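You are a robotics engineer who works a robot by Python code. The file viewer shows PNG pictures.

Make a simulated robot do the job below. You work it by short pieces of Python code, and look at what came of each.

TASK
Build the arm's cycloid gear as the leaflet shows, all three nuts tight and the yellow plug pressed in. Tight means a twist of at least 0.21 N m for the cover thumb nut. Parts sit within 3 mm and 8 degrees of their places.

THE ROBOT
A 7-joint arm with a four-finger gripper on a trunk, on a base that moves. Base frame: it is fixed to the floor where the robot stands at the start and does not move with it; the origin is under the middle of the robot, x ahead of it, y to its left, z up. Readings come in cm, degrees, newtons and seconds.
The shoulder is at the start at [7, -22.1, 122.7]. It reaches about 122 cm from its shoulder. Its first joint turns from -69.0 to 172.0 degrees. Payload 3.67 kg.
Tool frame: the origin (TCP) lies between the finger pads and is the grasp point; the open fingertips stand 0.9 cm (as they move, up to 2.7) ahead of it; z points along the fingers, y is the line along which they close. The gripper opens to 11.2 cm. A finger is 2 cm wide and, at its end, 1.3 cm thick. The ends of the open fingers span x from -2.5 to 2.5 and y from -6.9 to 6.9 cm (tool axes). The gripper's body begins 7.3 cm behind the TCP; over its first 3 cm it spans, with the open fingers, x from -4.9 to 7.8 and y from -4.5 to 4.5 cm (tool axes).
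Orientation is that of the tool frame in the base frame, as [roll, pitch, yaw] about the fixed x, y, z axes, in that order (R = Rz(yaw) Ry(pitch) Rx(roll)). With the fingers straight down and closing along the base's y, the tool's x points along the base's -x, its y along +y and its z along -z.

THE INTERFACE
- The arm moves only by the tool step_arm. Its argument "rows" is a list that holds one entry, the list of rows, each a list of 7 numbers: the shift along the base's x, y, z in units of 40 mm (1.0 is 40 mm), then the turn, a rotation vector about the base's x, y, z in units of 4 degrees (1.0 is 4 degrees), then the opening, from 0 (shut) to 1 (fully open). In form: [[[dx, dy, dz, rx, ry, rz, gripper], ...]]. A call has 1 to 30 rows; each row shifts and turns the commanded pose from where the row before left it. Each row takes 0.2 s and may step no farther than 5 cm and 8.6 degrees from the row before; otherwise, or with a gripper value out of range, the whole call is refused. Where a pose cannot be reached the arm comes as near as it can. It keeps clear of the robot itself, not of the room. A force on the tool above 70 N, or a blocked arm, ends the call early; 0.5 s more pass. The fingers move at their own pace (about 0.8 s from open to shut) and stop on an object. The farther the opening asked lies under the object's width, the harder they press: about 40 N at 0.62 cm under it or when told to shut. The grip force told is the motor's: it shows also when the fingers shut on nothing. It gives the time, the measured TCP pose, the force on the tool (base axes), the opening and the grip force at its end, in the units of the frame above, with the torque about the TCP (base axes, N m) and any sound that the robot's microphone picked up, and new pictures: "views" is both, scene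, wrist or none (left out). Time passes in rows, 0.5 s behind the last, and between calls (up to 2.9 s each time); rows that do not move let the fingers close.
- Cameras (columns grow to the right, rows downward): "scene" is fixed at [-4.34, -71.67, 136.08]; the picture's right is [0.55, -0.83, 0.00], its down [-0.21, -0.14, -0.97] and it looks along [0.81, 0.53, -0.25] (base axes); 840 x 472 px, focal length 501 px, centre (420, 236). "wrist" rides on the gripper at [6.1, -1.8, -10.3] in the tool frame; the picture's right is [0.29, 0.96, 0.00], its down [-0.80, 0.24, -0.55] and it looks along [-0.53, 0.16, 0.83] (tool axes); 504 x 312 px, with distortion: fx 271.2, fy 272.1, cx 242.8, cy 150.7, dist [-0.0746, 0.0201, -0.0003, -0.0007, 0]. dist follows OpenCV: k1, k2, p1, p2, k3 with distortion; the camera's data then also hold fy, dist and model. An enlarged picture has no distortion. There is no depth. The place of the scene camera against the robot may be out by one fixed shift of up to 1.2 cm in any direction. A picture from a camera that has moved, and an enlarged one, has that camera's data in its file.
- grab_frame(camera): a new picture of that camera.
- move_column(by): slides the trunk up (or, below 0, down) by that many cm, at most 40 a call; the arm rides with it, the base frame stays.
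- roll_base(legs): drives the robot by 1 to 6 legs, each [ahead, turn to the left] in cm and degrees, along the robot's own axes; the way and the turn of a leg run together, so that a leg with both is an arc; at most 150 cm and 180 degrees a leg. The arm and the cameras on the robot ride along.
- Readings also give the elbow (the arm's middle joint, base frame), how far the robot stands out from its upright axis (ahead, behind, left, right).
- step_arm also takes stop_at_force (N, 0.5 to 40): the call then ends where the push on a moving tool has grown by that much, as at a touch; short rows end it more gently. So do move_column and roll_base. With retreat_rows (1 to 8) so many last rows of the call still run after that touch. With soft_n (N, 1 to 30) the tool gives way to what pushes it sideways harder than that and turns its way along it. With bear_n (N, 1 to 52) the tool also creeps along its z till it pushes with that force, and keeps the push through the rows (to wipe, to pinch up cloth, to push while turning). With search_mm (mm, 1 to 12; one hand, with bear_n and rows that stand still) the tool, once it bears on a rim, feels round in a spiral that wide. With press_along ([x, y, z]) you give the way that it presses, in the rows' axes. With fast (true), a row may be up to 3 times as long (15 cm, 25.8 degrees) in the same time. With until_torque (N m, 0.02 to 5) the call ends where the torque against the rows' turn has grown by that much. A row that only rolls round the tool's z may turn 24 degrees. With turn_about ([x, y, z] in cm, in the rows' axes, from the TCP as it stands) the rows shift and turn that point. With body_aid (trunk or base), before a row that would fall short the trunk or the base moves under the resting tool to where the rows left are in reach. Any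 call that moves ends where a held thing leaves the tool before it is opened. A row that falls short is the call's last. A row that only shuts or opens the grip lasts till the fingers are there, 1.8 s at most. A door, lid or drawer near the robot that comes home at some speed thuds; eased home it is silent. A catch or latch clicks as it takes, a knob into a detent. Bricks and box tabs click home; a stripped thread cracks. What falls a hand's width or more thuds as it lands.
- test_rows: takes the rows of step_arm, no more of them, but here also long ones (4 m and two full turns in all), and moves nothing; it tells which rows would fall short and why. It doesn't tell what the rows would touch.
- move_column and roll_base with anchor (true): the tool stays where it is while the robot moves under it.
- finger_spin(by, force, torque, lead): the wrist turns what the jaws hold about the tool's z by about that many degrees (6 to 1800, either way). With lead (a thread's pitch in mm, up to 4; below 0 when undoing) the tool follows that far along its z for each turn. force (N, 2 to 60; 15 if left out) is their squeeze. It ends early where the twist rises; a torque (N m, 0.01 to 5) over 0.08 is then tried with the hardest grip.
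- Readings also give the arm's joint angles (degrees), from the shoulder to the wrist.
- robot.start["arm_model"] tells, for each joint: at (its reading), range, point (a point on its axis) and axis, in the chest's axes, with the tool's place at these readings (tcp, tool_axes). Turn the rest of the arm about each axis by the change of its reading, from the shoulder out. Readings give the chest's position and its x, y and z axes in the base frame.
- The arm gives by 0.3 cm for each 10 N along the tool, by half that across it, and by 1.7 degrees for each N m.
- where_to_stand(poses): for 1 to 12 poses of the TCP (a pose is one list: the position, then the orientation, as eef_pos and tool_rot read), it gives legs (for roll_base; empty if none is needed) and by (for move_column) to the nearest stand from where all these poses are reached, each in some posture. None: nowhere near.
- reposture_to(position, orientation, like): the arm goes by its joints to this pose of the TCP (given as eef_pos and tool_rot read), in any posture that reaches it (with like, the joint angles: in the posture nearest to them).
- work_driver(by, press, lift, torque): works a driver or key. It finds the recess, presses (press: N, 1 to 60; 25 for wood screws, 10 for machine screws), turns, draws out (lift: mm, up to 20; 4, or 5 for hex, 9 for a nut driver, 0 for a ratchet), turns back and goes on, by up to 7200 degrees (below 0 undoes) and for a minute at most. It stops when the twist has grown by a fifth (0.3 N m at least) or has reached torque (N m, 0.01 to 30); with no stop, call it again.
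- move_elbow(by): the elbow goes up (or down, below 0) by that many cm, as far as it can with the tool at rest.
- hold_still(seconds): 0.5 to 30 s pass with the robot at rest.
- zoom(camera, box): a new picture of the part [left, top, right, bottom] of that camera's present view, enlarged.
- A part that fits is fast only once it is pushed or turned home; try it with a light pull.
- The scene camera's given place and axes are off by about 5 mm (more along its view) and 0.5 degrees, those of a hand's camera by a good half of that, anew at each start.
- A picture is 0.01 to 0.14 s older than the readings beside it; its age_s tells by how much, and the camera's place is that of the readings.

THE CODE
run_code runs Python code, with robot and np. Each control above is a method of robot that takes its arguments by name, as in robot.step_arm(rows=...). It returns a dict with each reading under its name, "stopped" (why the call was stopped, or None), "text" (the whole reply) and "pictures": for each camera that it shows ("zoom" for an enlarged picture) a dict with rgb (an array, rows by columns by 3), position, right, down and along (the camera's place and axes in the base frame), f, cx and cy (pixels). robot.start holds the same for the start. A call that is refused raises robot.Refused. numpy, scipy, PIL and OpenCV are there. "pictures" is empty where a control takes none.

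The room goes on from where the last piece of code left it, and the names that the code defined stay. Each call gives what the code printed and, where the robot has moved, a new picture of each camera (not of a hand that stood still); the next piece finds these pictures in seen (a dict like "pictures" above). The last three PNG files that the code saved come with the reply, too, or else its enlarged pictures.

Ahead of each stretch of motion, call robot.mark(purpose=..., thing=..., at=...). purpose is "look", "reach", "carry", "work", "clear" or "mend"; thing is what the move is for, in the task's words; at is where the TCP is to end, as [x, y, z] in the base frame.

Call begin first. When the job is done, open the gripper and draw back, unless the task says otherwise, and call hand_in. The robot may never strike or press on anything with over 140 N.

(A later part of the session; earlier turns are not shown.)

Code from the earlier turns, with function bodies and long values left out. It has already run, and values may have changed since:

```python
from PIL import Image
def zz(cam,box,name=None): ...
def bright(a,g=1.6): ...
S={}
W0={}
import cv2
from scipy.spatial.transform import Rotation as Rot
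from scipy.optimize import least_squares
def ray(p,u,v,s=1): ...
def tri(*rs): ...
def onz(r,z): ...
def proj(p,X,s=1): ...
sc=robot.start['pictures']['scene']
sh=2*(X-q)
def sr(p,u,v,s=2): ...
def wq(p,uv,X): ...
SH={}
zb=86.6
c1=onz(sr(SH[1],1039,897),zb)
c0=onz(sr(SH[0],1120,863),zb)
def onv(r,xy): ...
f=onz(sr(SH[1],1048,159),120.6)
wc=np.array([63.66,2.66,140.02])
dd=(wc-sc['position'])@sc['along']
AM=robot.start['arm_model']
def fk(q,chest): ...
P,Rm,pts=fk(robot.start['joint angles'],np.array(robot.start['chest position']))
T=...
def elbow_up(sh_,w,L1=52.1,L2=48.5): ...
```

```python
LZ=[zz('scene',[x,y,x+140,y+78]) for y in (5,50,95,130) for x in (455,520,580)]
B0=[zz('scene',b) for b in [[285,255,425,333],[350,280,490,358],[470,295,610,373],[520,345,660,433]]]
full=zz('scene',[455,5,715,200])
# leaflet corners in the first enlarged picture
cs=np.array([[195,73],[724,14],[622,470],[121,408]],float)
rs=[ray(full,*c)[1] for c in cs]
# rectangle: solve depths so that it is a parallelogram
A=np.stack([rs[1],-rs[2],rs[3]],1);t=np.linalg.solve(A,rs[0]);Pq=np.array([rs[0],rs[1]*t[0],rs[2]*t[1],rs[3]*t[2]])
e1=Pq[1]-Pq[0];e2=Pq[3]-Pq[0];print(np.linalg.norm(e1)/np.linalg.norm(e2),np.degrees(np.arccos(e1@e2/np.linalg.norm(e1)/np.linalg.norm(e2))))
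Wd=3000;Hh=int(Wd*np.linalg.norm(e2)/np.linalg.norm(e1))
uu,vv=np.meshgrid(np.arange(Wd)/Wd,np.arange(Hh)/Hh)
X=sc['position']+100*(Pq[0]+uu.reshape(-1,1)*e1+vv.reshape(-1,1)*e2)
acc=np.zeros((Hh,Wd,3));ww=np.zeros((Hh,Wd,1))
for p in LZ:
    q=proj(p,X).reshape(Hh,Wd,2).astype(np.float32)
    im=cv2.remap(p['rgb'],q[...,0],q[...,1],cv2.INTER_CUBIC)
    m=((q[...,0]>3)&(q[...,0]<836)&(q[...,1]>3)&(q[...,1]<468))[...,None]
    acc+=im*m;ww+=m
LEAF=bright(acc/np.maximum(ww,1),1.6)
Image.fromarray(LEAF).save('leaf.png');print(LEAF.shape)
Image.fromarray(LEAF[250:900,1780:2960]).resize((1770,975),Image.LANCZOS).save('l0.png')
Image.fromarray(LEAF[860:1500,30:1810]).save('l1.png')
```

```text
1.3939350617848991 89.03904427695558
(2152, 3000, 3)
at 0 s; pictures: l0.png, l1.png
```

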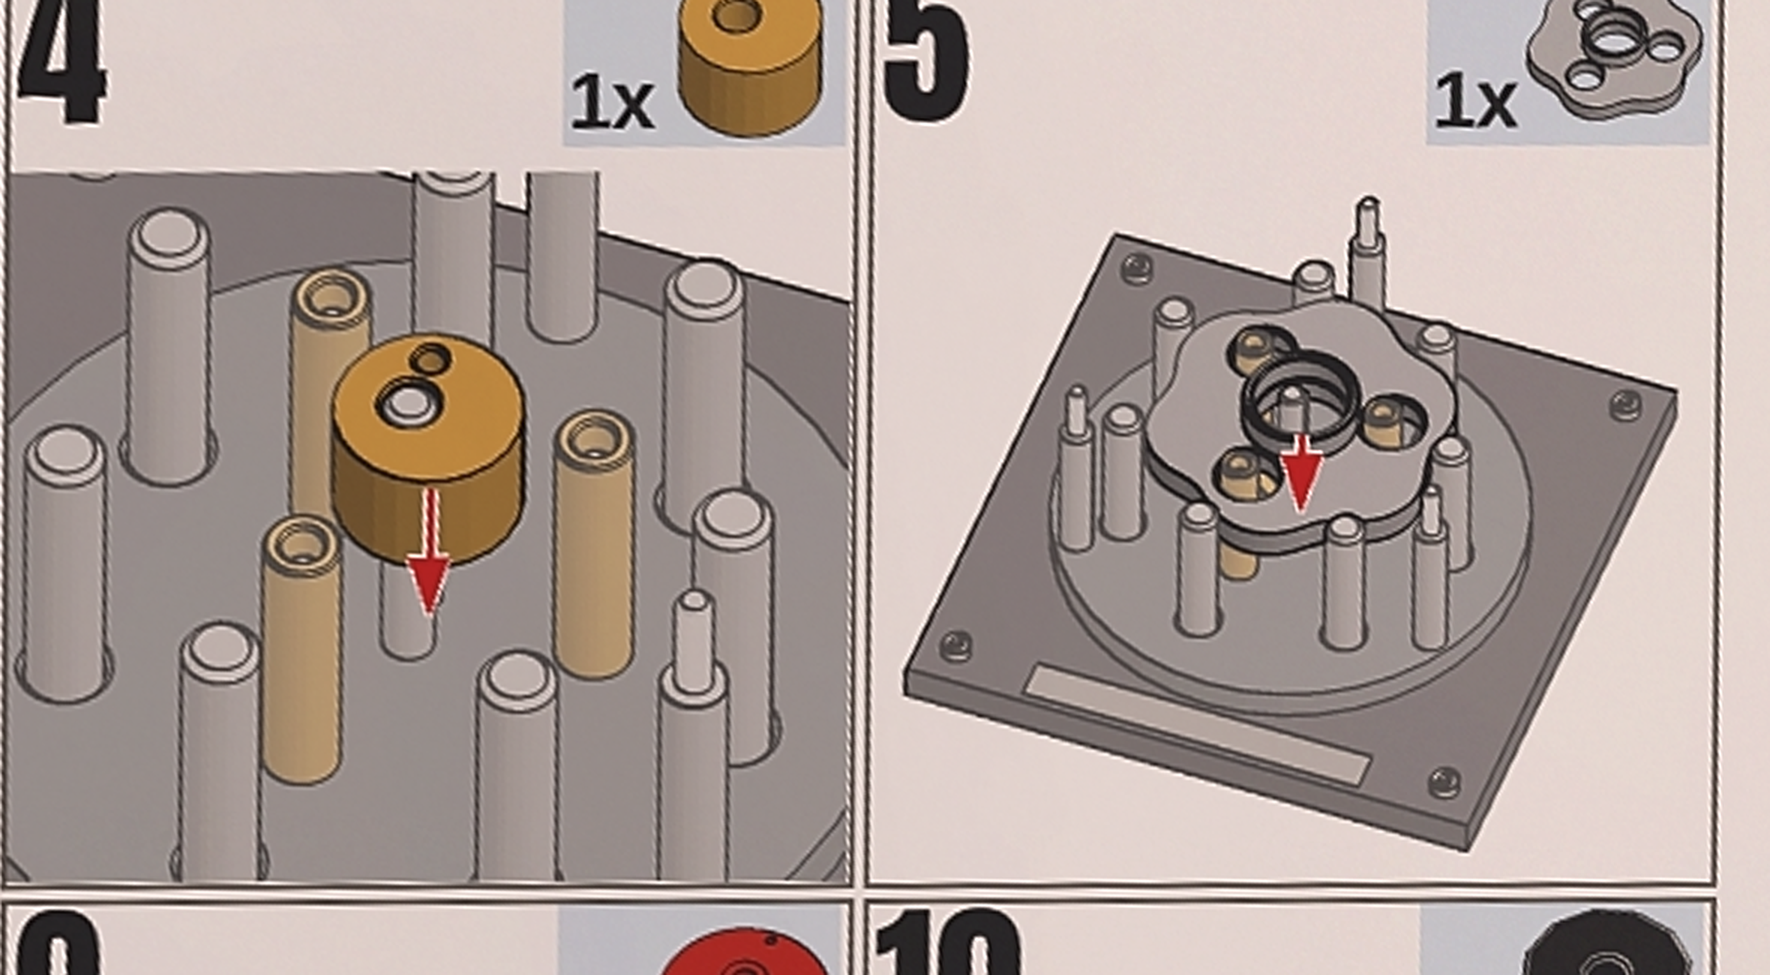

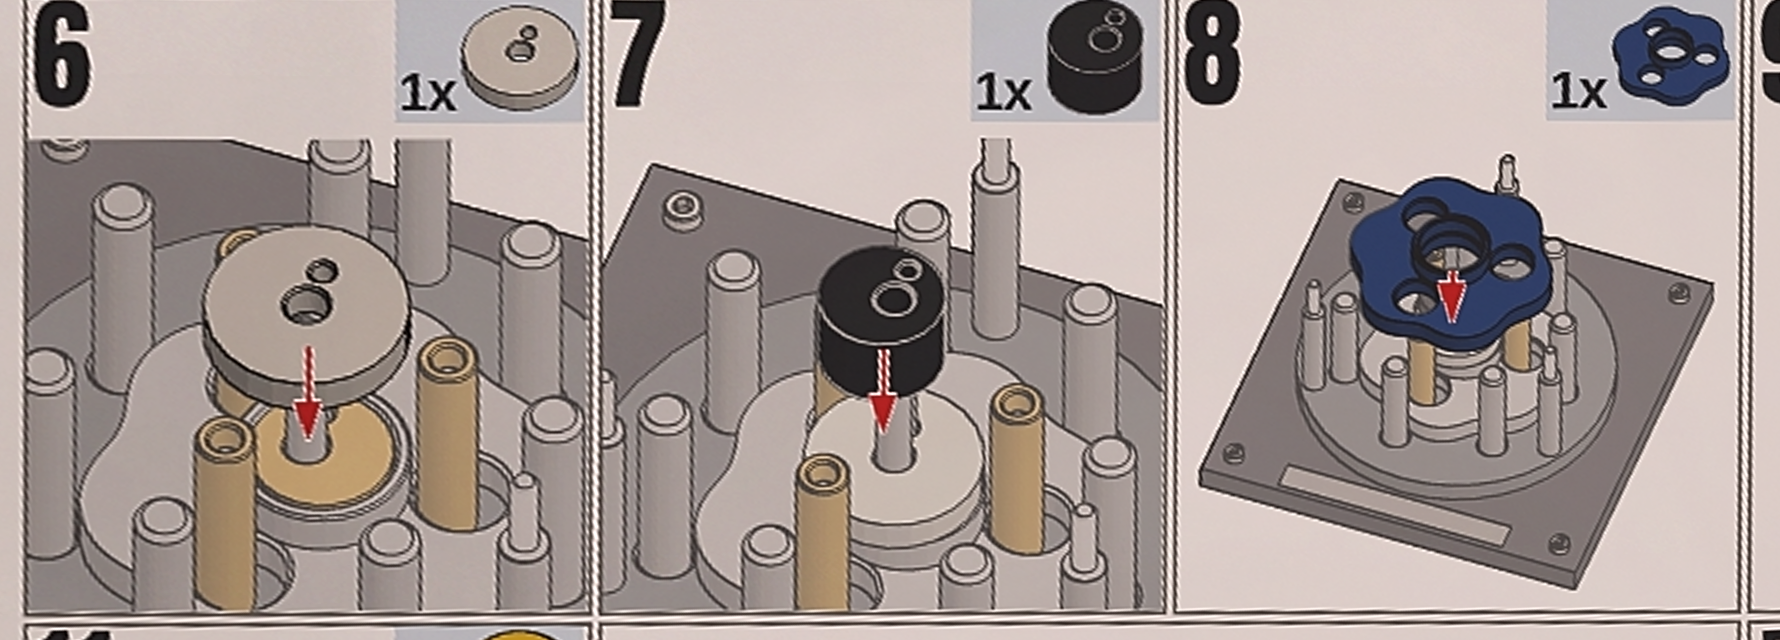

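```python
def show(r,extra=()):
    print({k:r.get(k) for k in ('stopped','clock','eef_pos','tool_rot','force','ft_torque','finger_gap','grip_force','joint angles','elbow')+tuple(extra)})
robot.mark(purpose='reach',thing='first ring pin',at=[76.7,2.7,108])
r=robot.roll_base(legs=[[13,0]]);print(r['text'])
print({a:b for a,b in r['pictures']['scene'].items() if a!='rgb'})
r=robot.move_column(by=-10);print(r['text'])
p=robot.grab_frame(camera='scene')['pictures']['scene'];print({a:b for a,b in p.items() if a!='rgb'})
```

```text
clock: 1.6
eef_pos: [76.88, 2.62, 117.71]
tool_rot: [-180.0, -0.1, 180.0]
force: [0.2, -0.2, 0.3]
ft_torque: [0.01, 0.07, 0.03]
finger_gap: 11.18
grip_force: 0.0
joint angles: [156.6, -3.7, 26.3, 108.9, -9.4, -48.8, 31.9]
elbow: [43.62, -17.33, 168.7]
trunk travel left (down, up): [-67.5, 16.5]
robot x, y, heading: [13.05, -0.06, 0.0]
stands out: [70.7, 28.0, 30.0, 30.0]
chest position: [13.22, -0.05, 122.73]
chest axes: [[1.0, -0.0014, -0.0016], [0.0014, 1.0, 0.0002], [0.0016, -0.0002, 1.0]]
{'position': array([ -4.34, -71.67, 136.08]), 'right': array([ 0.55, -0.83,  0.  ]), 'down': array([-0.21, -0.14, -0.97]), 'along': array([ 0.81,  0.53, -0.25]), 'f': 501.3, 'cx': 420.0, 'cy': 236.0, 'age_s': 0.12}
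clock: 3.4
eef_pos: [76.5, 2.54, 107.89]
tool_rot: [-180.0, 0.0, 180.0]
force: [-1.1, -0.1, -0.1]
ft_torque: [-0.06, -0.01, 0.01]
finger_gap: 11.18
grip_force: 0.0
joint angles: [156.4, -3.8, 26.3, 109.0, -9.4, -48.6, 31.9]
elbow: [43.63, -17.24, 158.93]
trunk travel left (down, up): [-57.5, 26.5]
robot x, y, heading: [13.0, -0.13, -0.5]
stands out: [70.5, 28.0, 30.0, 30.0]
chest position: [12.94, -0.01, 113.02]
chest axes: [[1.0, -0.0015, -0.0002], [0.0015, 1.0, 0.0], [0.0002, 0.0, 1.0]]
{'position': array([ -4.34, -71.67, 136.08]), 'right': array([ 0.55, -0.83,  0.  ]), 'down': array([-0.21, -0.14, -0.97]), 'along': array([ 0.81,  0.53, -0.25]), 'f': 501.3, 'cx': 420.0, 'cy': 236.0, 'age_s': 0.107}
at 3 s; pictures: scene, wrist
```

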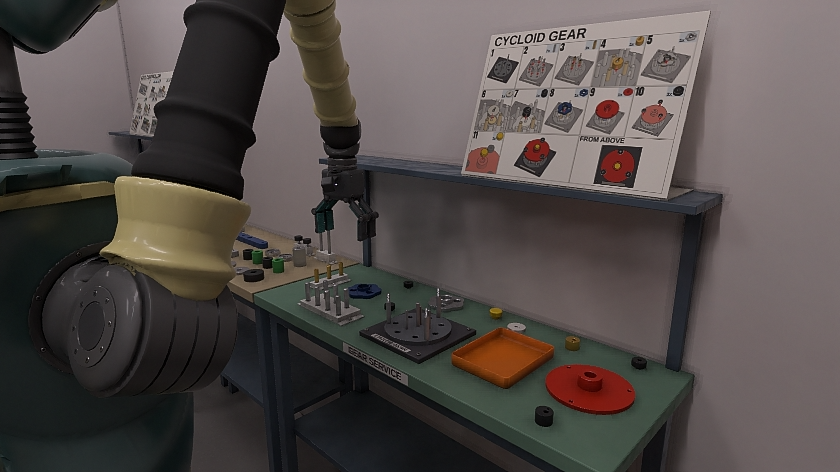

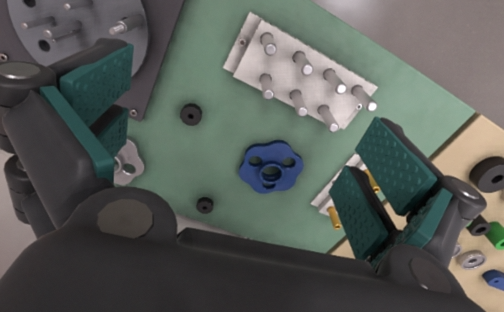

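```python
import time
t0=time.time()
W1=[zz('wrist',b) for b in [[0,0,160,100],[215,5,385,135],[170,95,320,220]]]
print(time.time()-t0)
robot.mark(purpose='reach',thing='first ring pin (trunk lowered so the forearm passes under the shelf)',at=[76.6,2.6,107.8])
r=robot.move_column(by=-40,anchor=True);print(r['text'])
```

```text
2.681488037109375
clock: 10.0
eef_pos: [76.45, 2.53, 107.92]
tool_rot: [-180.0, 0.0, 180.0]
force: [-0.3, 0.7, 0.2]
ft_torque: [-0.02, -0.04, 0.02]
finger_gap: 11.18
grip_force: 0.0
joint angles: [167.1, -0.4, 29.9, 74.0, -6.0, -94.6, 28.8]
elbow: [34.87, -19.9, 122.85]
trunk travel left (down, up): [-17.5, 66.5]
robot x, y, heading: [13.0, -0.13, -0.5]
stands out: [68.9, 28.0, 30.0, 30.0]
chest position: [13.02, -0.06, 72.67]
chest axes: [[1.0, -0.0015, 0.0], [0.0015, 1.0, 0.0001], [0.0, -0.0001, 1.0]]
at 10 s; pictures: scene, wrist, 044_zoom.png, 045_zoom.png, 046_zoom.png
```

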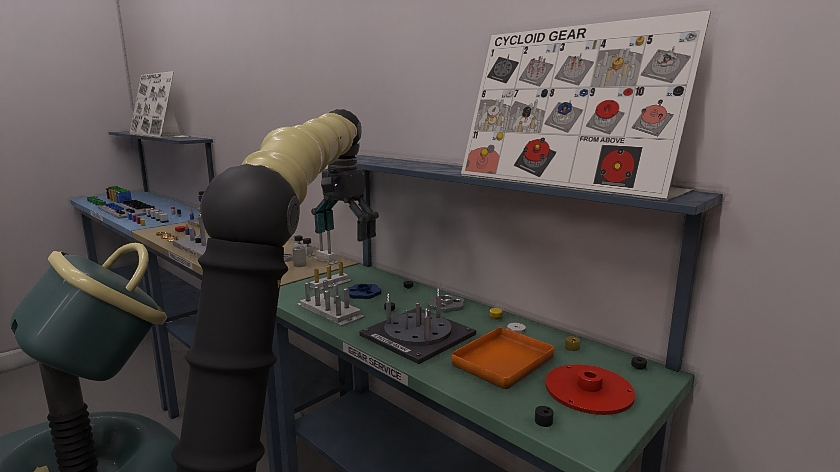

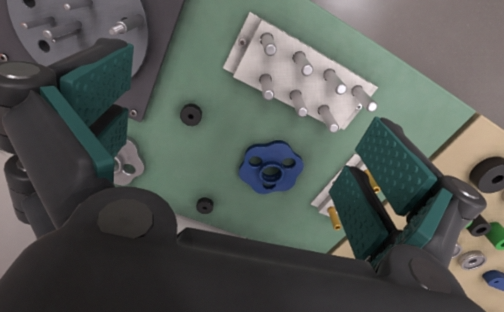

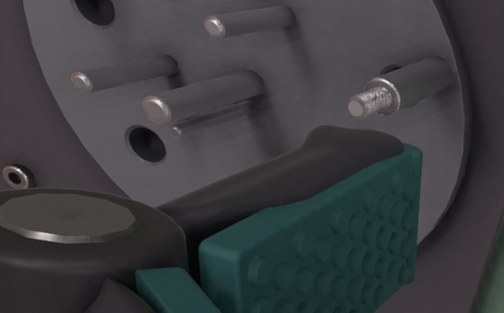

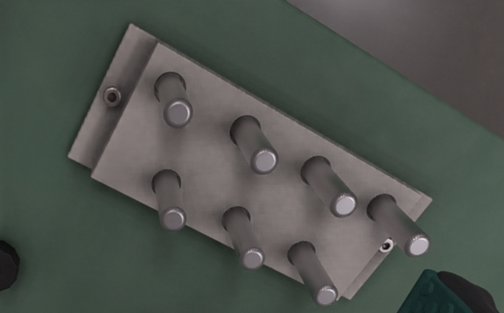

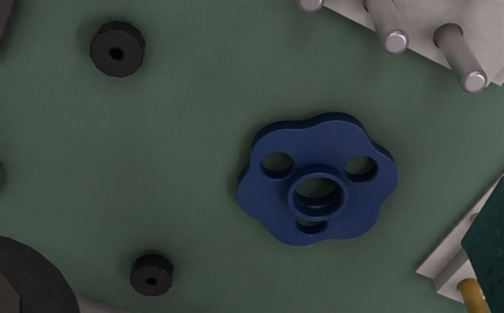

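```python
STATE={'r':r}
def mosaic(cam,box,s=4):
    Wc,Hc=(504,312) if cam=='wrist' else (840,472)
    l,t,rr,b=[float(x) for x in box]; l=max(l,0);t=max(t,0);rr=min(rr,Wc);b=min(b,Hc)
    tw,th=Wc/s,Hc/s
    nx=max(1,int(np.ceil((rr-l-tw)/(tw*.88)))+1); ny=max(1,int(np.ceil((b-t-th)/(th*.88)))+1)
    xs=np.linspace(l,rr-tw,nx) if nx>1 else [np.clip((l+rr-tw)/2,0,Wc-tw)]
    ys=np.linspace(t,b-th,ny) if ny>1 else [np.clip((t+b-th)/2,0,Hc-th)]
    ps=[zz(cam,[int(x),int(y),int(min(Wc,x+tw)),int(min(Hc,y+th))]) for y in ys for x in xs]
    if len(ps)==1: out=dict(ps[0])
    else:
        f=float(np.mean([p['f'] for p in ps]))
        x0=min(-p['cx']/p['f'] for p in ps);x1=max((p['rgb'].shape[1]-1-p['cx'])/p['f'] for p in ps)
        y0=min(-p['cy']/p['f'] for p in ps);y1=max((p['rgb'].shape[0]-1-p['cy'])/p['f'] for p in ps)
        w,h=int((x1-x0)*f),int((y1-y0)*f);cx,cy=-x0*f,-y0*f
        uu,vv=np.meshgrid(np.arange(w),np.arange(h));acc=np.zeros((h,w,3));ww=np.zeros((h,w,1))
        for p in ps:
            qu=((uu-cx)/f*p['f']+p['cx']).astype(np.float32);qv=((vv-cy)/f*p['f']+p['cy']).astype(np.float32)
            H_,W_=p['rgb'].shape[:2]
            m=np.clip(np.minimum(np.minimum(qu+1,W_-qu),np.minimum(qv+1,H_-qv))/15,0,1)[...,None]
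            acc+=cv2.remap(p['rgb'],qu,qv,cv2.INTER_CUBIC,borderMode=cv2.BORDER_REPLICATE)*m;ww+=m
        out=dict(ps[0]);out.update(rgb=np.clip(acc/np.maximum(ww,1e-6),0,255).astype(np.uint8),f=f,cx=cx,cy=cy)
    out['cam']=cam;out['eef']=np.array(STATE['r']['eef_pos']);out['rot']=np.array(STATE['r']['tool_rot']);out['gap']=STATE['r']['finger_gap']
    return out
def save(p,name='l0.png',g=1.6,s=1):
    im=Image.fromarray(bright(p['rgb'] if isinstance(p,dict) else p,g))
    if s!=1: im=im.resize((int(im.width*s),int(im.height*s)),Image.LANCZOS)
    im.save(name)
A1=mosaic('wrist',[0,0,165,150],6);save(A1,'l0.png',2);print(A1['rgb'].shape)
A2=mosaic('wrist',[215,5,440,200],5);save(A2,'l1.png',1.6);print(A2['rgb'].shape)
G0=mosaic('scene',[355,283,480,362],6);save(G0,'l2.png',1.8,2);print(G0['rgb'].shape)
```

```text
(884, 991, 3)
(982, 1137, 3)
(473, 840, 3)
at 10 s; pictures: l0.png, l1.png, l2.png
```

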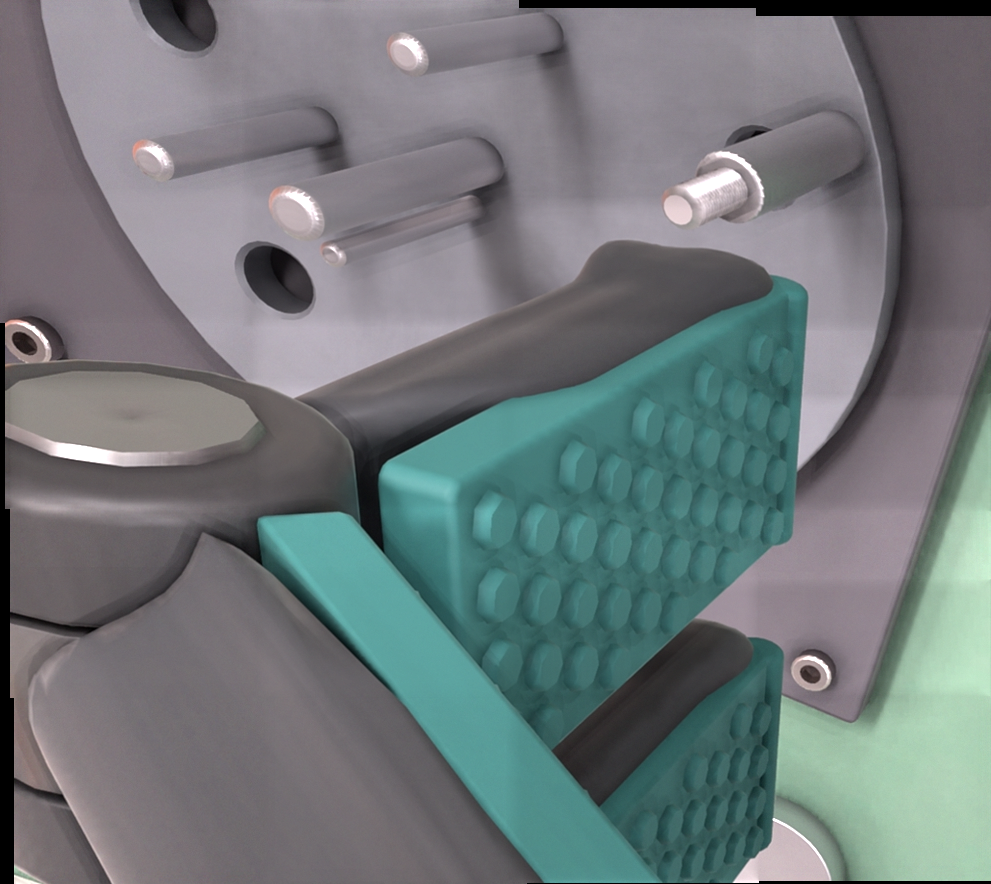

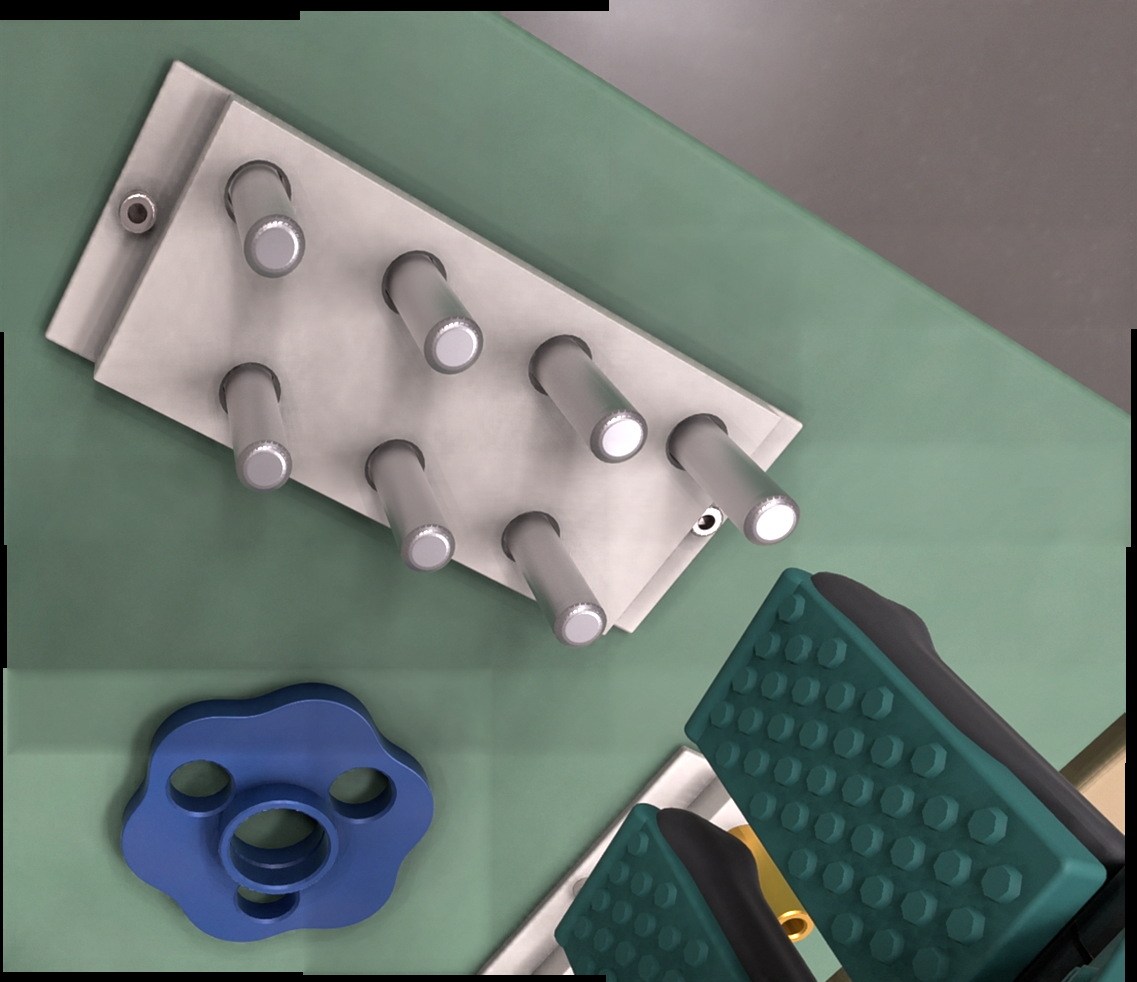

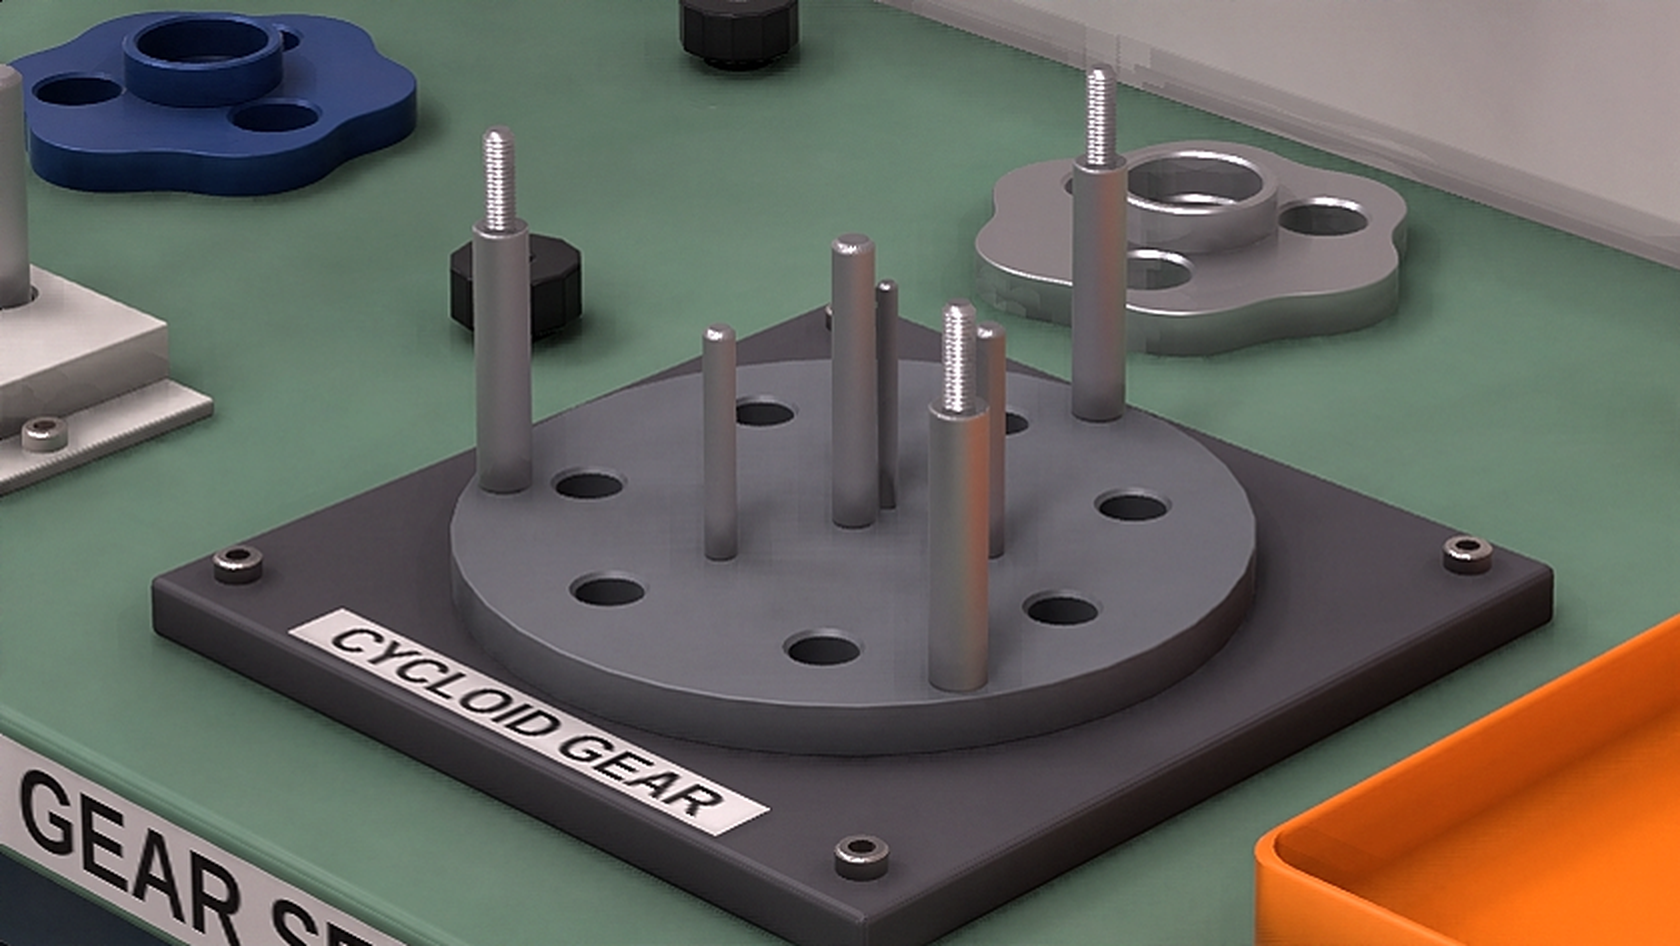

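```python
def RT(rot): return Rot.from_euler('xyz',rot,degrees=True).as_matrix()
def camR(p): 
    M=np.stack([p['right'],p['down'],p['along']],1);U,_,V=np.linalg.svd(M);return U@V
def fix(p,d,e=None):
    """camera with its mount error d (camera axes) and a pose error e (world shift, world turn in deg)"""
    Rc=camR(p);pos=np.array(p['position'])+Rc@d[:3];Rc=Rc@Rot.from_rotvec(np.radians(d[3:])).as_matrix()
    if e is not None:
        Re=Rot.from_rotvec(np.radians(e[3:])).as_matrix();c=p.get('eef',p['position'])
        pos=c+Re@(pos-c)+e[:3];Rc=Re@Rc
    q=dict(p);q.update(position=pos,right=Rc[:,0],down=Rc[:,1],along=Rc[:,2]);return q
for w in W0.values(): w['eef']=np.array(robot.start['eef_pos']);w['rot']=np.array(robot.start['tool_rot']);w['cam']='wrist'
for w in S.values(): w['cam']='scene'
OBS=[] # (picture, pose id, name, u, v, sigma px)
def add(p,pid,s,d,sg=1.0):
    for n,(u,v) in d.items(): OBS.append((p,pid,n,(u+.5)/s-.5,(v+.5)/s-.5,sg))
add(S[0],'s',2,{f'p{i}':uv for i,uv in enumerate([(638,476),(511,423),(390,372),(276,324),(734,398),(610,348),(491,300)])})
add(S[0],'s',2,dict(b0=(383,167),b1=(531,127),b2=(672,88),rs0=(786,745),rs2=(593,331),blue=(942,366),rc0=(637,746),rc1=(906,646),rf0=(681,824),rf1=(951,720)))
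add(G0,'s',2,dict(h0=(589,483),h1=(762,410),h3=(1133,505),h4=(1061,607),h5=(823,647),h6=(607,589),c=(853,239),d=(887,282),o0=(719,328),o2=(989,325),sL=(498,129),sB=(1100,68),sR=(959,302),k0=(237,554),k1=(861,846),k2=(1467,545),tL=(500,226),tB=(1099,162),tR=(958,407)))
add(W0[0],0,3,{f'p{i}':uv for i,uv in enumerate([(400,405),(643,516),(876,622),(1099,724),(407,658),(639,757),(857,854)])},.7)
add(W0[0],0,3,dict(rs0=(248,276),rc0=(369,160),rc1=(196,491),rf0=(295,93),rf1=(129,424)),.7)
add(W0[1],0,3,dict(b0=(1243,564),b1=(1099,719),b2=(965,862),rs2=(955,492),blue=(400,416)),.7)
add(W0[2],0,3,dict(k0=(965,331),k1=(442,81),k3=(825,695),h1=(775,548),sL=(786,518)),.7)
add(A1,1,1,dict(c=(294,212),d=(332,254),o0=(404,53),o2=(150,160),sL=(678,210),tL=(729,187),h3=(275,280),k2=(25,343),k3=(811,673)),1.2)
add(A2,1,1,{f'p{i}':uv for i,uv in enumerate([(275,247),(455,346),(621,437),(773,521),(264,467),(429,549),(581,625)])},1.)
add(A2,1,1,dict(rs0=(137,213),blue=(278,847),rc0=(233,98),rc1=(94,378),rf0=(176,61),rf1=(45,335),b0=(794,927)),1.2)
add(A1,1,1,{'T-a':(805,286),'T-b':(791,541),'T-c':(781,645),'T-d':(770,850)},5)
add(A2,1,1,{'T+a':(790,570),'T+b':(686,735),'T+c':(641,805),'T+d':(556,936)},5)
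PAR=dict(gx=79.3,gy=-14.4,th=-10.,zt=88.7,Rh=4.6,ph=12.,Rs=6.6,hs=7.,ht=5.2,Ro=2.8,po=45.,ho=4.4,hc=5.5,Rd=.9,hd=4.4,zk=88.2,zp=93.1,zs=92.3,xa=2.5,xb=.5,yg=5.59,zf=.9)
FREE={}
def pol(M,r,a,h): 
    a=np.radians(M['th']+a);return np.array([M['gx']+r*np.cos(a),M['gy']+r*np.sin(a),M['zt']+h])
def point(M,F,n,p=None):
    if n[0]=='T':
        x={'a':M['xa'],'b':M['xb'],'c':-M['xb'],'d':-M['xa']}[n[2]];return p['eef']+RT(p['rot'])@np.array([x,M['yg']*(1 if n[1]=='+' else -1),M['zf']])
    if n[0]=='h' and n[1].isdigit(): return pol(M,M['Rh'],M['ph']+(2-int(n[1]))*360/7,0)
    if n in('sL','sB','sR'): return pol(M,M['Rs'],{'B':0,'L':120,'R':240}[n[1]],M['hs'])
    if n in('tL','tB','tR'): return pol(M,M['Rs'],{'B':0,'L':120,'R':240}[n[1]],M['ht'])
    if n in('o0','o1','o2'): return pol(M,M['Ro'],M['po']+{'1':0,'0':120,'2':240}[n[1]],M['ho'])
    if n=='c': return pol(M,0,0,M['hc'])
    if n=='d': return pol(M,M['Rd'],0,M['hd'])
    X=F[n].copy()
    if n[0]=='k': X[2]=M['zk']
    if n[0]=='p' and n[1].isdigit(): X[2]=M['zp']
    if n[0]=='b' and n[1].isdigit(): X[2]=M['zs']
    return X
CAL={'scene':np.zeros(6),'wrist':np.zeros(6)};PE={}
def bundle(spos=.05,srot=.06,verbose=True):
    for p,pid,n,u,v,sg in OBS:
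        try: point(PAR,FREE,n,p)
        except KeyError: FREE[n]=onz(ray(p,u,v),89.)
        if pid!='s': PE.setdefault(pid,np.zeros(6))
    ks,fs,es=list(PAR),list(FREE),list(PE)
    x0=np.r_[[PAR[k] for k in ks],np.concatenate([FREE[k] for k in fs]),CAL['scene'],CAL['wrist'],np.concatenate([PE[k] for k in es])]
    def un(x):
        M=dict(zip(ks,x));i=len(ks);F={k:x[i+3*j:i+3*j+3] for j,k in enumerate(fs)};i+=3*len(fs)
        C={'scene':x[i:i+6],'wrist':x[i+6:i+12]};i+=12;E={k:x[i+6*j:i+6*j+6] for j,k in enumerate(es)};return M,F,C,E
    def res(x):
        M,F,C,E=un(x);out=[];cache={}
        for p,pid,n,u,v,sg in OBS:
            key=(id(p),n[0]=='T')
            if key not in cache: cache[key]=fix(p,C[p['cam']],None if pid=='s' or n[0]=='T' else E[pid])
            out.append((proj(cache[key],point(M,F,n,p))[0]-(u,v))/sg)
        out+=[C['scene']/[.9,.9,1.2,.5,.5,.5],C['wrist']/[.3,.3,.4,.3,.3,.3]]+[E[k]/([spos]*3+[srot]*3) for k in es]
        out.append(np.array([(M['xa']-2.5)/.08,(M['xb']-.5)/.1,(M['yg']-5.59)/.08,(M['zf']-.9)/.08]))
        out.append(np.array([(F[k][2]-89)/100 for k in fs]))
        return np.concatenate(out)
    s=least_squares(res,x0,loss='soft_l1',f_scale=1.5)
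    M,F,C,E=un(s.x);PAR.update(M);FREE.update(F);CAL.update(C);PE.update(E)
    rr=s.fun[:2*len(OBS)].reshape(-1,2)
    if verbose:
        print('rms',np.sqrt((rr**2).mean()),[(o[1],o[2],r_.round(1)) for o,r_ in zip(OBS,rr) if np.abs(r_).max()>2])
        print({k:round(float(v),2) for k,v in PAR.items()});print(CAL);print(PE)
    return s
s=bundle()
for n in FREE: print(n,point(PAR,FREE,n),end='; ')
for n in ['h0','h1','h2','h3','h4','h5','h6','sL','sB','sR','o0','o1','o2','c','d']: print(n,point(PAR,FREE,n),end='; ')
```

```text
rms 0.45992899776221335 [(0, 'sL', array([-1.6,  2.7]))]
{'gx': 79.48, 'gy': -15.07, 'th': -10.56, 'zt': 87.93, 'Rh': 5.21, 'ph': 12.85, 'Rs': 6.69, 'hs': 7.02, 'ht': 5.12, 'Ro': 2.8, 'po': 45.25, 'ho': 4.42, 'hc': 5.51, 'Rd': 0.91, 'hd': 4.41, 'zk': 87.35, 'zp': 92.16, 'zs': 91.11, 'xa': 2.49, 'xb': 0.48, 'yg': 5.59, 'zf': 0.89}
{'scene': array([-0.17,  0.94, -0.15, -0.12, -0.09,  0.05]), 'wrist': array([-0.24, -0.16, -0.17, -0.16, -0.24, -0.21])}
{0: array([ 0.01,  0.02,  0.  ,  0.01, -0.01,  0.01]), 1: array([-0.01, -0.02, -0.  , -0.02,  0.  , -0.01])}
p0 [75.52  4.67 92.16]; p1 [76.28  8.8  92.16]; p2 [77.03 12.93 92.16]; p3 [77.79 17.03 92.16]; p4 [79.83  6.   92.16]; p5 [80.58 10.14 92.16]; p6 [81.34 14.25 92.16]; b0 [88.74 24.94 91.11]; b1 [92.88 24.18 91.11]; b2 [97.   23.42 91.11]; rs0 [76.82  2.23 86.54]; rs2 [92.54 22.11 86.46]; blue [92.69 11.43 87.71]; rc0 [73.84  3.51 87.33]; rc1 [80.62  2.3  87.3 ]; rf0 [73.62  2.17 86.09]; rf1 [80.32  0.91 86.12]; k0 [73.05 -5.77 87.35]; k1 [ 70.14 -21.51  87.35]; k2 [ 85.9  -24.38  87.35]; k3 [88.8  -8.66 87.35]; h0 [ 78.12 -10.05  87.93]; h1 [ 82.56 -10.88  87.93]; h2 [ 84.68 -14.87  87.93]; h3 [ 82.88 -19.01  87.93]; h4 [ 78.52 -20.19  87.93]; h5 [ 74.88 -17.52  87.93]; h6 [ 74.7  -13.    87.93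]; sL [77.25 -8.77 94.95]; sB [ 86.05 -16.3   94.95]; sR [ 75.13 -20.15  94.95]; o0 [ 76.94 -13.88  92.35]; o1 [ 81.78 -13.48  92.35]; o2 [ 79.7  -17.87  92.35]; c [ 79.48 -15.07  93.44]; d [ 80.37 -15.24  92.34];
at 10 s; pictures: none, as the robot has not moved
```

```python
def sr(p,u,v,s=2): return ray(fix(p,CAL['scene']),u,v,s)
ZB=85.8
c1=onz(sr(SH[1],1039,897),ZB); c0=onz(sr(SH[0],1120,863),ZB); print(c0,c1, np.degrees(np.arctan2(*(c0-c1)[:2])))
a=onv(sr(SH[1],1165,106),c1);b=onv(sr(SH[0],1100,105),c0);print(a,b)
z=(a[2]+b[2])/2
E0=onz(sr(SH[1],1048,159),z);E1=onz(sr(SH[0],836,131),z);print(E0,E1,onz(sr(SH[1],3,29),z),'under',onv(sr(SH[1],1046,197),E0))
UX=np.array([np.cos(np.radians(PAR['th'])),np.sin(np.radians(PAR['th'])),0]);UY=np.array([-UX[1],UX[0],0])
G=np.array([PAR['gx'],PAR['gy'],PAR['zt']])
print('shelf edge from gear centre',(E0-G)@UX,(E1-G)@UX,'wall',(c0-G)@UX,(c1-G)@UX)
P=lambda n:point(PAR,FREE,n)
def obstacles(pins=(),sleeves=False):
    o=[(P(n)[:2],.5,93.1,n) for n in('tL','tB','tR')]+[(P(n)[:2],.3,94.95,n) for n in('sL','sB','sR')]
    o+=[(P(n)[:2],.6 if sleeves else .3,92.75 if sleeves else 92.35,n) for n in('o0','o1','o2')]+[(P('c')[:2],.4,93.45,'c'),(P('d')[:2],.2,92.35,'d')]
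    o+=[(P(n)[:2],.6,92.9,n) for n in pins];return o
def clear(xy,yaw,xoff,g0,g1,ztip,obs):
    ex=np.array([np.cos(np.radians(yaw)),np.sin(np.radians(yaw))]);ey=np.array([ex[1],-ex[0]]);t=xy-ex*xoff;best=(9,'')
    for c,r_,top,n in obs:
        if top<ztip-.1: continue
        x,y=abs((c-t)@ex),abs((c-t)@ey)
        d=np.hypot(max(.5-x,x-2.5,0),max(g0/2-y,y-g1/2-1.3,0))-r_
        if d<best[0]: best=(round(float(d),2),n)
    return best
H=['h%d'%i for i in range(7)]
for h in H:
    obs=obstacles([k for k in H if k!=h])
    for xo,g0 in((0,.7),(1.7,1.15),(-1.7,1.15)):
        for zt_ in (91.5,92.55):
            L=sorted([(clear(P(h)[:2],y,xo,g0,1.6,zt_,obs),y) for y in range(90,271,5)],reverse=True)
            print(h,xo,zt_,L[0],[y for c,y in sorted(L,key=lambda t:t[1]) if c[0]>.3])
```

```text
[111.9   29.03  85.8 ] [ 94.43 -67.74  85.8 ] 10.237889627519614
[ 94.43 -67.88 120.21] [112.05  28.86 120.22]
[ 80.15 -65.24 120.21] [ 98.17  30.93 120.21] [ 88.29 -19.51 120.21] under [ 80.16 -65.34 118.89]
shelf edge from gear centre 9.857453452194441 9.949054388409188 wall 23.794181342849335 24.3515127347218
h0 0 91.5 ((-0.03, 'tL'), 215) []
h0 0 92.55 ((-0.03, 'tL'), 215) []
h0 1.7 91.5 ((0.3, 'o1'), 120) []
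h0 1.7 92.55 ((0.38, 'tL'), 120) [120]
h0 -1.7 91.5 ((0.15, 'tL'), 125) []
h0 -1.7 92.55 ((0.15, 'tL'), 125) []
h1 0 91.5 ((0.45, 'o1'), 165) [160, 165, 170]
h1 0 92.55 ((1.32, 'h2'), 235) [90, 95, 100, 105, 110, 115, 120, 125, 130, 135, 140, 145, 150, 155, 160, 165, 170, 175, 180, 185, 190, 195, 200, 205, 210, 215, 220, 225, 230, 235, 240, 245, 250, 255, 260, 265, 270]
h1 1.7 91.5 ((1.68, 'o1'), 255) [160, 165, 195, 200, 205, 210, 215, 220, 225, 230, 235, 240, 245, 250, 255, 260, 265, 270]
h1 1.7 92.55 ((1.82, 'h0'), 260) [160, 165, 170, 175, 180, 185, 190, 195, 200, 205, 210, 215, 220, 225, 230, 235, 240, 245, 250, 255, 260, 265, 270]
h1 -1.7 91.5 ((1.5, 'o1'), 90) [90, 95, 100, 105, 110, 115, 120, 125]
h1 -1.7 92.55 ((1.74, 'h0'), 90) [90, 95, 100, 105, 110, 115, 120, 125, 215, 220, 225, 230, 235, 240, 245, 250]
h2 0 91.5 ((-0.04, 'tB'), 225) []
h2 0 92.55 ((-0.04, 'tB'), 225) []
h2 1.7 91.5 ((0.07, 'tB'), 135) []
h2 1.7 92.55 ((0.07, 'tB'), 135) []
h2 -1.7 91.5 ((-0.14, 'd'), 155) []
h2 -1.7 92.55 ((0.37, 'c'), 165) [165]
h3 0 91.5 ((0.8, 'tB'), 245) [90, 95, 100, 105, 140, 145, 150, 155, 160, 165, 170, 175, 180, 215, 220, 225, 230, 235, 240, 245, 250, 255, 260, 265, 270]
h3 0 92.55 ((1.34, 'h2'), 130) [90, 95, 100, 105, 110, 115, 120, 125, 130, 135, 140, 145, 150, 155, 160, 165, 170, 175, 180, 185, 190, 195, 200, 205, 210, 215, 220, 225, 230, 235, 240, 245, 250, 255, 260, 265, 270]
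h3 1.7 91.5 ((1.57, 'tB'), 130) [90, 95, 100, 105, 110, 115, 120, 125, 130, 135, 140, 145, 150, 155, 160, 165, 170, 175]
h3 1.7 92.55 ((1.66, 'h4'), 90) [90, 95, 100, 105, 110, 115, 120, 125, 130, 135, 140, 145, 150, 155, 160, 165, 170, 175]
h3 -1.7 91.5 ((0.98, 'o2'), 250) [240, 245, 250, 255, 260, 265, 270]
h3 -1.7 92.55 ((1.66, 'h4'), 270) [115, 120, 125, 130, 135, 140, 145, 150, 240, 245, 250, 255, 260, 265, 270]
h4 0 91.5 ((0.2, 'tR'), 160) []
h4 0 92.55 ((0.87, 'tR'), 270) [90, 95, 100, 105, 110, 115, 120, 170, 175, 180, 185, 190, 240, 245, 250, 255, 260, 265, 270]
h4 1.7 91.5 ((0.79, 'tR'), 90) [90, 95, 100, 105, 110, 115, 120]
h4 1.7 92.55 ((1.15, 'tR'), 135) [90, 95, 100, 105, 110, 115, 120, 125, 130, 135, 140, 145, 150, 240, 245, 250, 255, 260, 265, 270]
h4 -1.7 91.5 ((0.79, 'tR'), 270) [240, 245, 250, 255, 260, 265, 270]
h4 -1.7 92.55 ((0.79, 'tR'), 270) [90, 95, 240, 245, 250, 255, 260, 265, 270]
h5 0 91.5 ((0.23, 'tR'), 185) []
h5 0 92.55 ((0.23, 'tR'), 185) []
h5 1.7 91.5 ((0.06, 'tR'), 95) []
h5 1.7 92.55 ((0.38, 'c'), 225) [225]
h5 -1.7 91.5 ((0.58, 'tR'), 140) [135, 140, 145]
h5 -1.7 92.55 ((0.58, 'tR'), 140) [135, 140, 145]
h6 0 91.5 ((0.24, 'o0'), 250) []
h6 0 92.55 ((1.31, 'h5'), 155) [90, 95, 100, 105, 110, 115, 120, 125, 130, 135, 140, 145, 150, 155, 160, 165, 170, 175, 180, 185, 190, 195, 200, 205, 210, 215, 220, 225, 230, 235, 240, 245, 250, 255, 260, 265, 270]
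h6 1.7 91.5 ((0.22, 'o0'), 160) []
h6 1.7 92.55 ((0.69, 'c'), 155) [140, 145, 150, 155, 160, 165, 170, 175]
h6 -1.7 91.5 ((1.39, 'o0'), 160) [105, 110, 115, 120, 125, 130, 135, 140, 145, 150, 155, 160, 165, 170, 175, 180, 185, 190, 195, 200, 205, 210]
h6 -1.7 92.55 ((1.82, 'h0'), 130) [95, 100, 105, 110, 115, 120, 125, 130, 135, 140, 145, 150, 155, 160, 165, 170, 175, 180, 185, 190, 195, 200, 205, 210, 215, 220, 225, 230]
at 10 s; pictures: none, as the robot has not moved
```

```python
from scipy.spatial.transform import Slerp
def Rdown(yaw,tilt=0,tdir=None):
    """fingers down; tilt (deg) leans the wrist toward the horizontal direction tdir (default: away from the wall)"""
    R_=RT([180,0,yaw])
    if tilt:
        d=-UX if tdir is None else np.array([np.cos(np.radians(tdir)),np.sin(np.radians(tdir)),0])
        R_=Rot.from_rotvec(np.cross([0,0,1],d)*np.radians(tilt)).as_matrix()@R_
    return R_
GO=lambda g: float(np.clip(g/11.18,0,1))
STATE['g']=1.0
def cur(): r=STATE['r'];return np.array(r['eef_pos'],float),RT(r['tool_rot'])
def plan(wps,v=3.2,w=7.,blend=2.5,start=None,acc=1.2):
    """wps: (pos, R or None, opening or None). Smooth path with rounded corners, eased at both ends."""
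    p0,R0=start or cur();Ps=[p0];Rs=[R0];Gs=[STATE['g']]
    for p,R_,g in wps: Ps.append(np.array(p,float));Rs.append(Rs[-1] if R_ is None else R_);Gs.append(Gs[-1] if g is None else g)
    Ps=np.array(Ps);RR=Rot.from_matrix(np.array(Rs))
    seg=np.array([max(np.linalg.norm(Ps[i+1]-Ps[i]),np.degrees((RR[i+1]*RR[i].inv()).magnitude())*v/w,1e-3) for i in range(len(wps))])
    cs=np.r_[0,np.cumsum(seg)];L=cs[-1]
    def at(s):
        q=np.array([np.interp(s,cs,Ps[:,k]) for k in range(3)])
        for i in range(1,len(cs)-1):
            b=min(blend,seg[i-1]*.5,seg[i]*.5)
            if abs(s-cs[i])<b:
                t=(s-cs[i]+b)/(2*b);A=Ps[i]-(Ps[i]-Ps[i-1])*b/seg[i-1];B=Ps[i]+(Ps[i+1]-Ps[i])*b/seg[i]
                q=(1-t)**2*A+2*t*(1-t)*Ps[i]+t*t*B
        return q
    n=1
    while True:
        st=np.array([min(v,acc*(i+.6),acc*.7*(n-i-.5)) for i in range(n)])
        if st.sum()>=L: break
        n+=1
    ss=np.minimum(np.cumsum(st*L/st.sum()),L);sl=Slerp(cs,RR)
    return [(at(s),sl(s).as_matrix(),float(np.interp(s,cs,Gs))) for s in ss],(p0,R0)
def torows(path,start):
    p,R_=start;rows=[]
    for q,Q,g in path:
        rows.append([float(x) for x in np.r_[(q-p)/4,np.degrees(Rot.from_matrix(Q@R_.T).as_rotvec())/4,g]]);p,R_=q,Q
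    return rows
def brief(r):
    print('t',r['clock'],'pos',r['eef_pos'],'rot',r['tool_rot'],'F',r['force'],'T',r['ft_torque'],'gap',r['finger_gap'],'gf',r['grip_force'],'el',r['elbow'],'q',r['joint angles'],('STOP '+str(r['stopped'])) if r['stopped'] else '')
    known=('clock','eef_pos','tool_rot','force:','ft_torque','finger_gap','grip_force','joint angles','elbow','trunk travel','robot x','stands out','chest')
    for l in r['text'].split('\n'):
        if l.strip() and not l.startswith(known): print('   >',l)
def step(rows,quiet=False,**kw):
    for i in range(0,len(rows),30):
        r=robot.step_arm(rows=[rows[i:i+30]],**kw);STATE['r']=r;STATE['g']=rows[i:i+30][-1][6]
        if not quiet or r['stopped']: brief(r)
        if r['stopped']: break
    return r
def go(wps,v=3.2,w=7.,blend=2.5,acc=1.2,tail=(),**kw):
    path,st=plan(wps,v,w,blend,acc=acc);rows=torows(path,st)
    rows+=[[0,0,0,0,0,0,g] for g in tail]
    return step(rows,**kw)
p0=P('p0');tgt=np.array([p0[0],p0[1],96.6])
robot.mark(purpose='reach',thing='ring pin 1',at=[float(p0[0]),float(p0[1]),93.5])
r=go([(tgt,Rdown(169.4),GO(2.6))]);print(tgt)
A3=mosaic('wrist',[150,40,400,240],4);save(A3,'l0.png',1.6)
Q=mosaic('scene',[280,250,400,330],6);save(Q,'l1.png',1.8,1.5)
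```

```text
t 12.2 pos [75.68, 4.71, 96.46] rot [-179.9, -0.1, 169.2] F [0.1, -0.2, -0.6] T [0.0, 0.01, -0.02] gap 2.56 gf 0.0 el [32.88, -17.48, 122.95] q [168.8, -3.3, 27.5, 87.9, -2.2, -80.7, 38.6] 
   > joints allow a turn about the tool's z of: [130.0, -260.0]
[75.52  4.67 96.6 ]
at 12 s; pictures: scene, wrist, l0.png, l1.png
```

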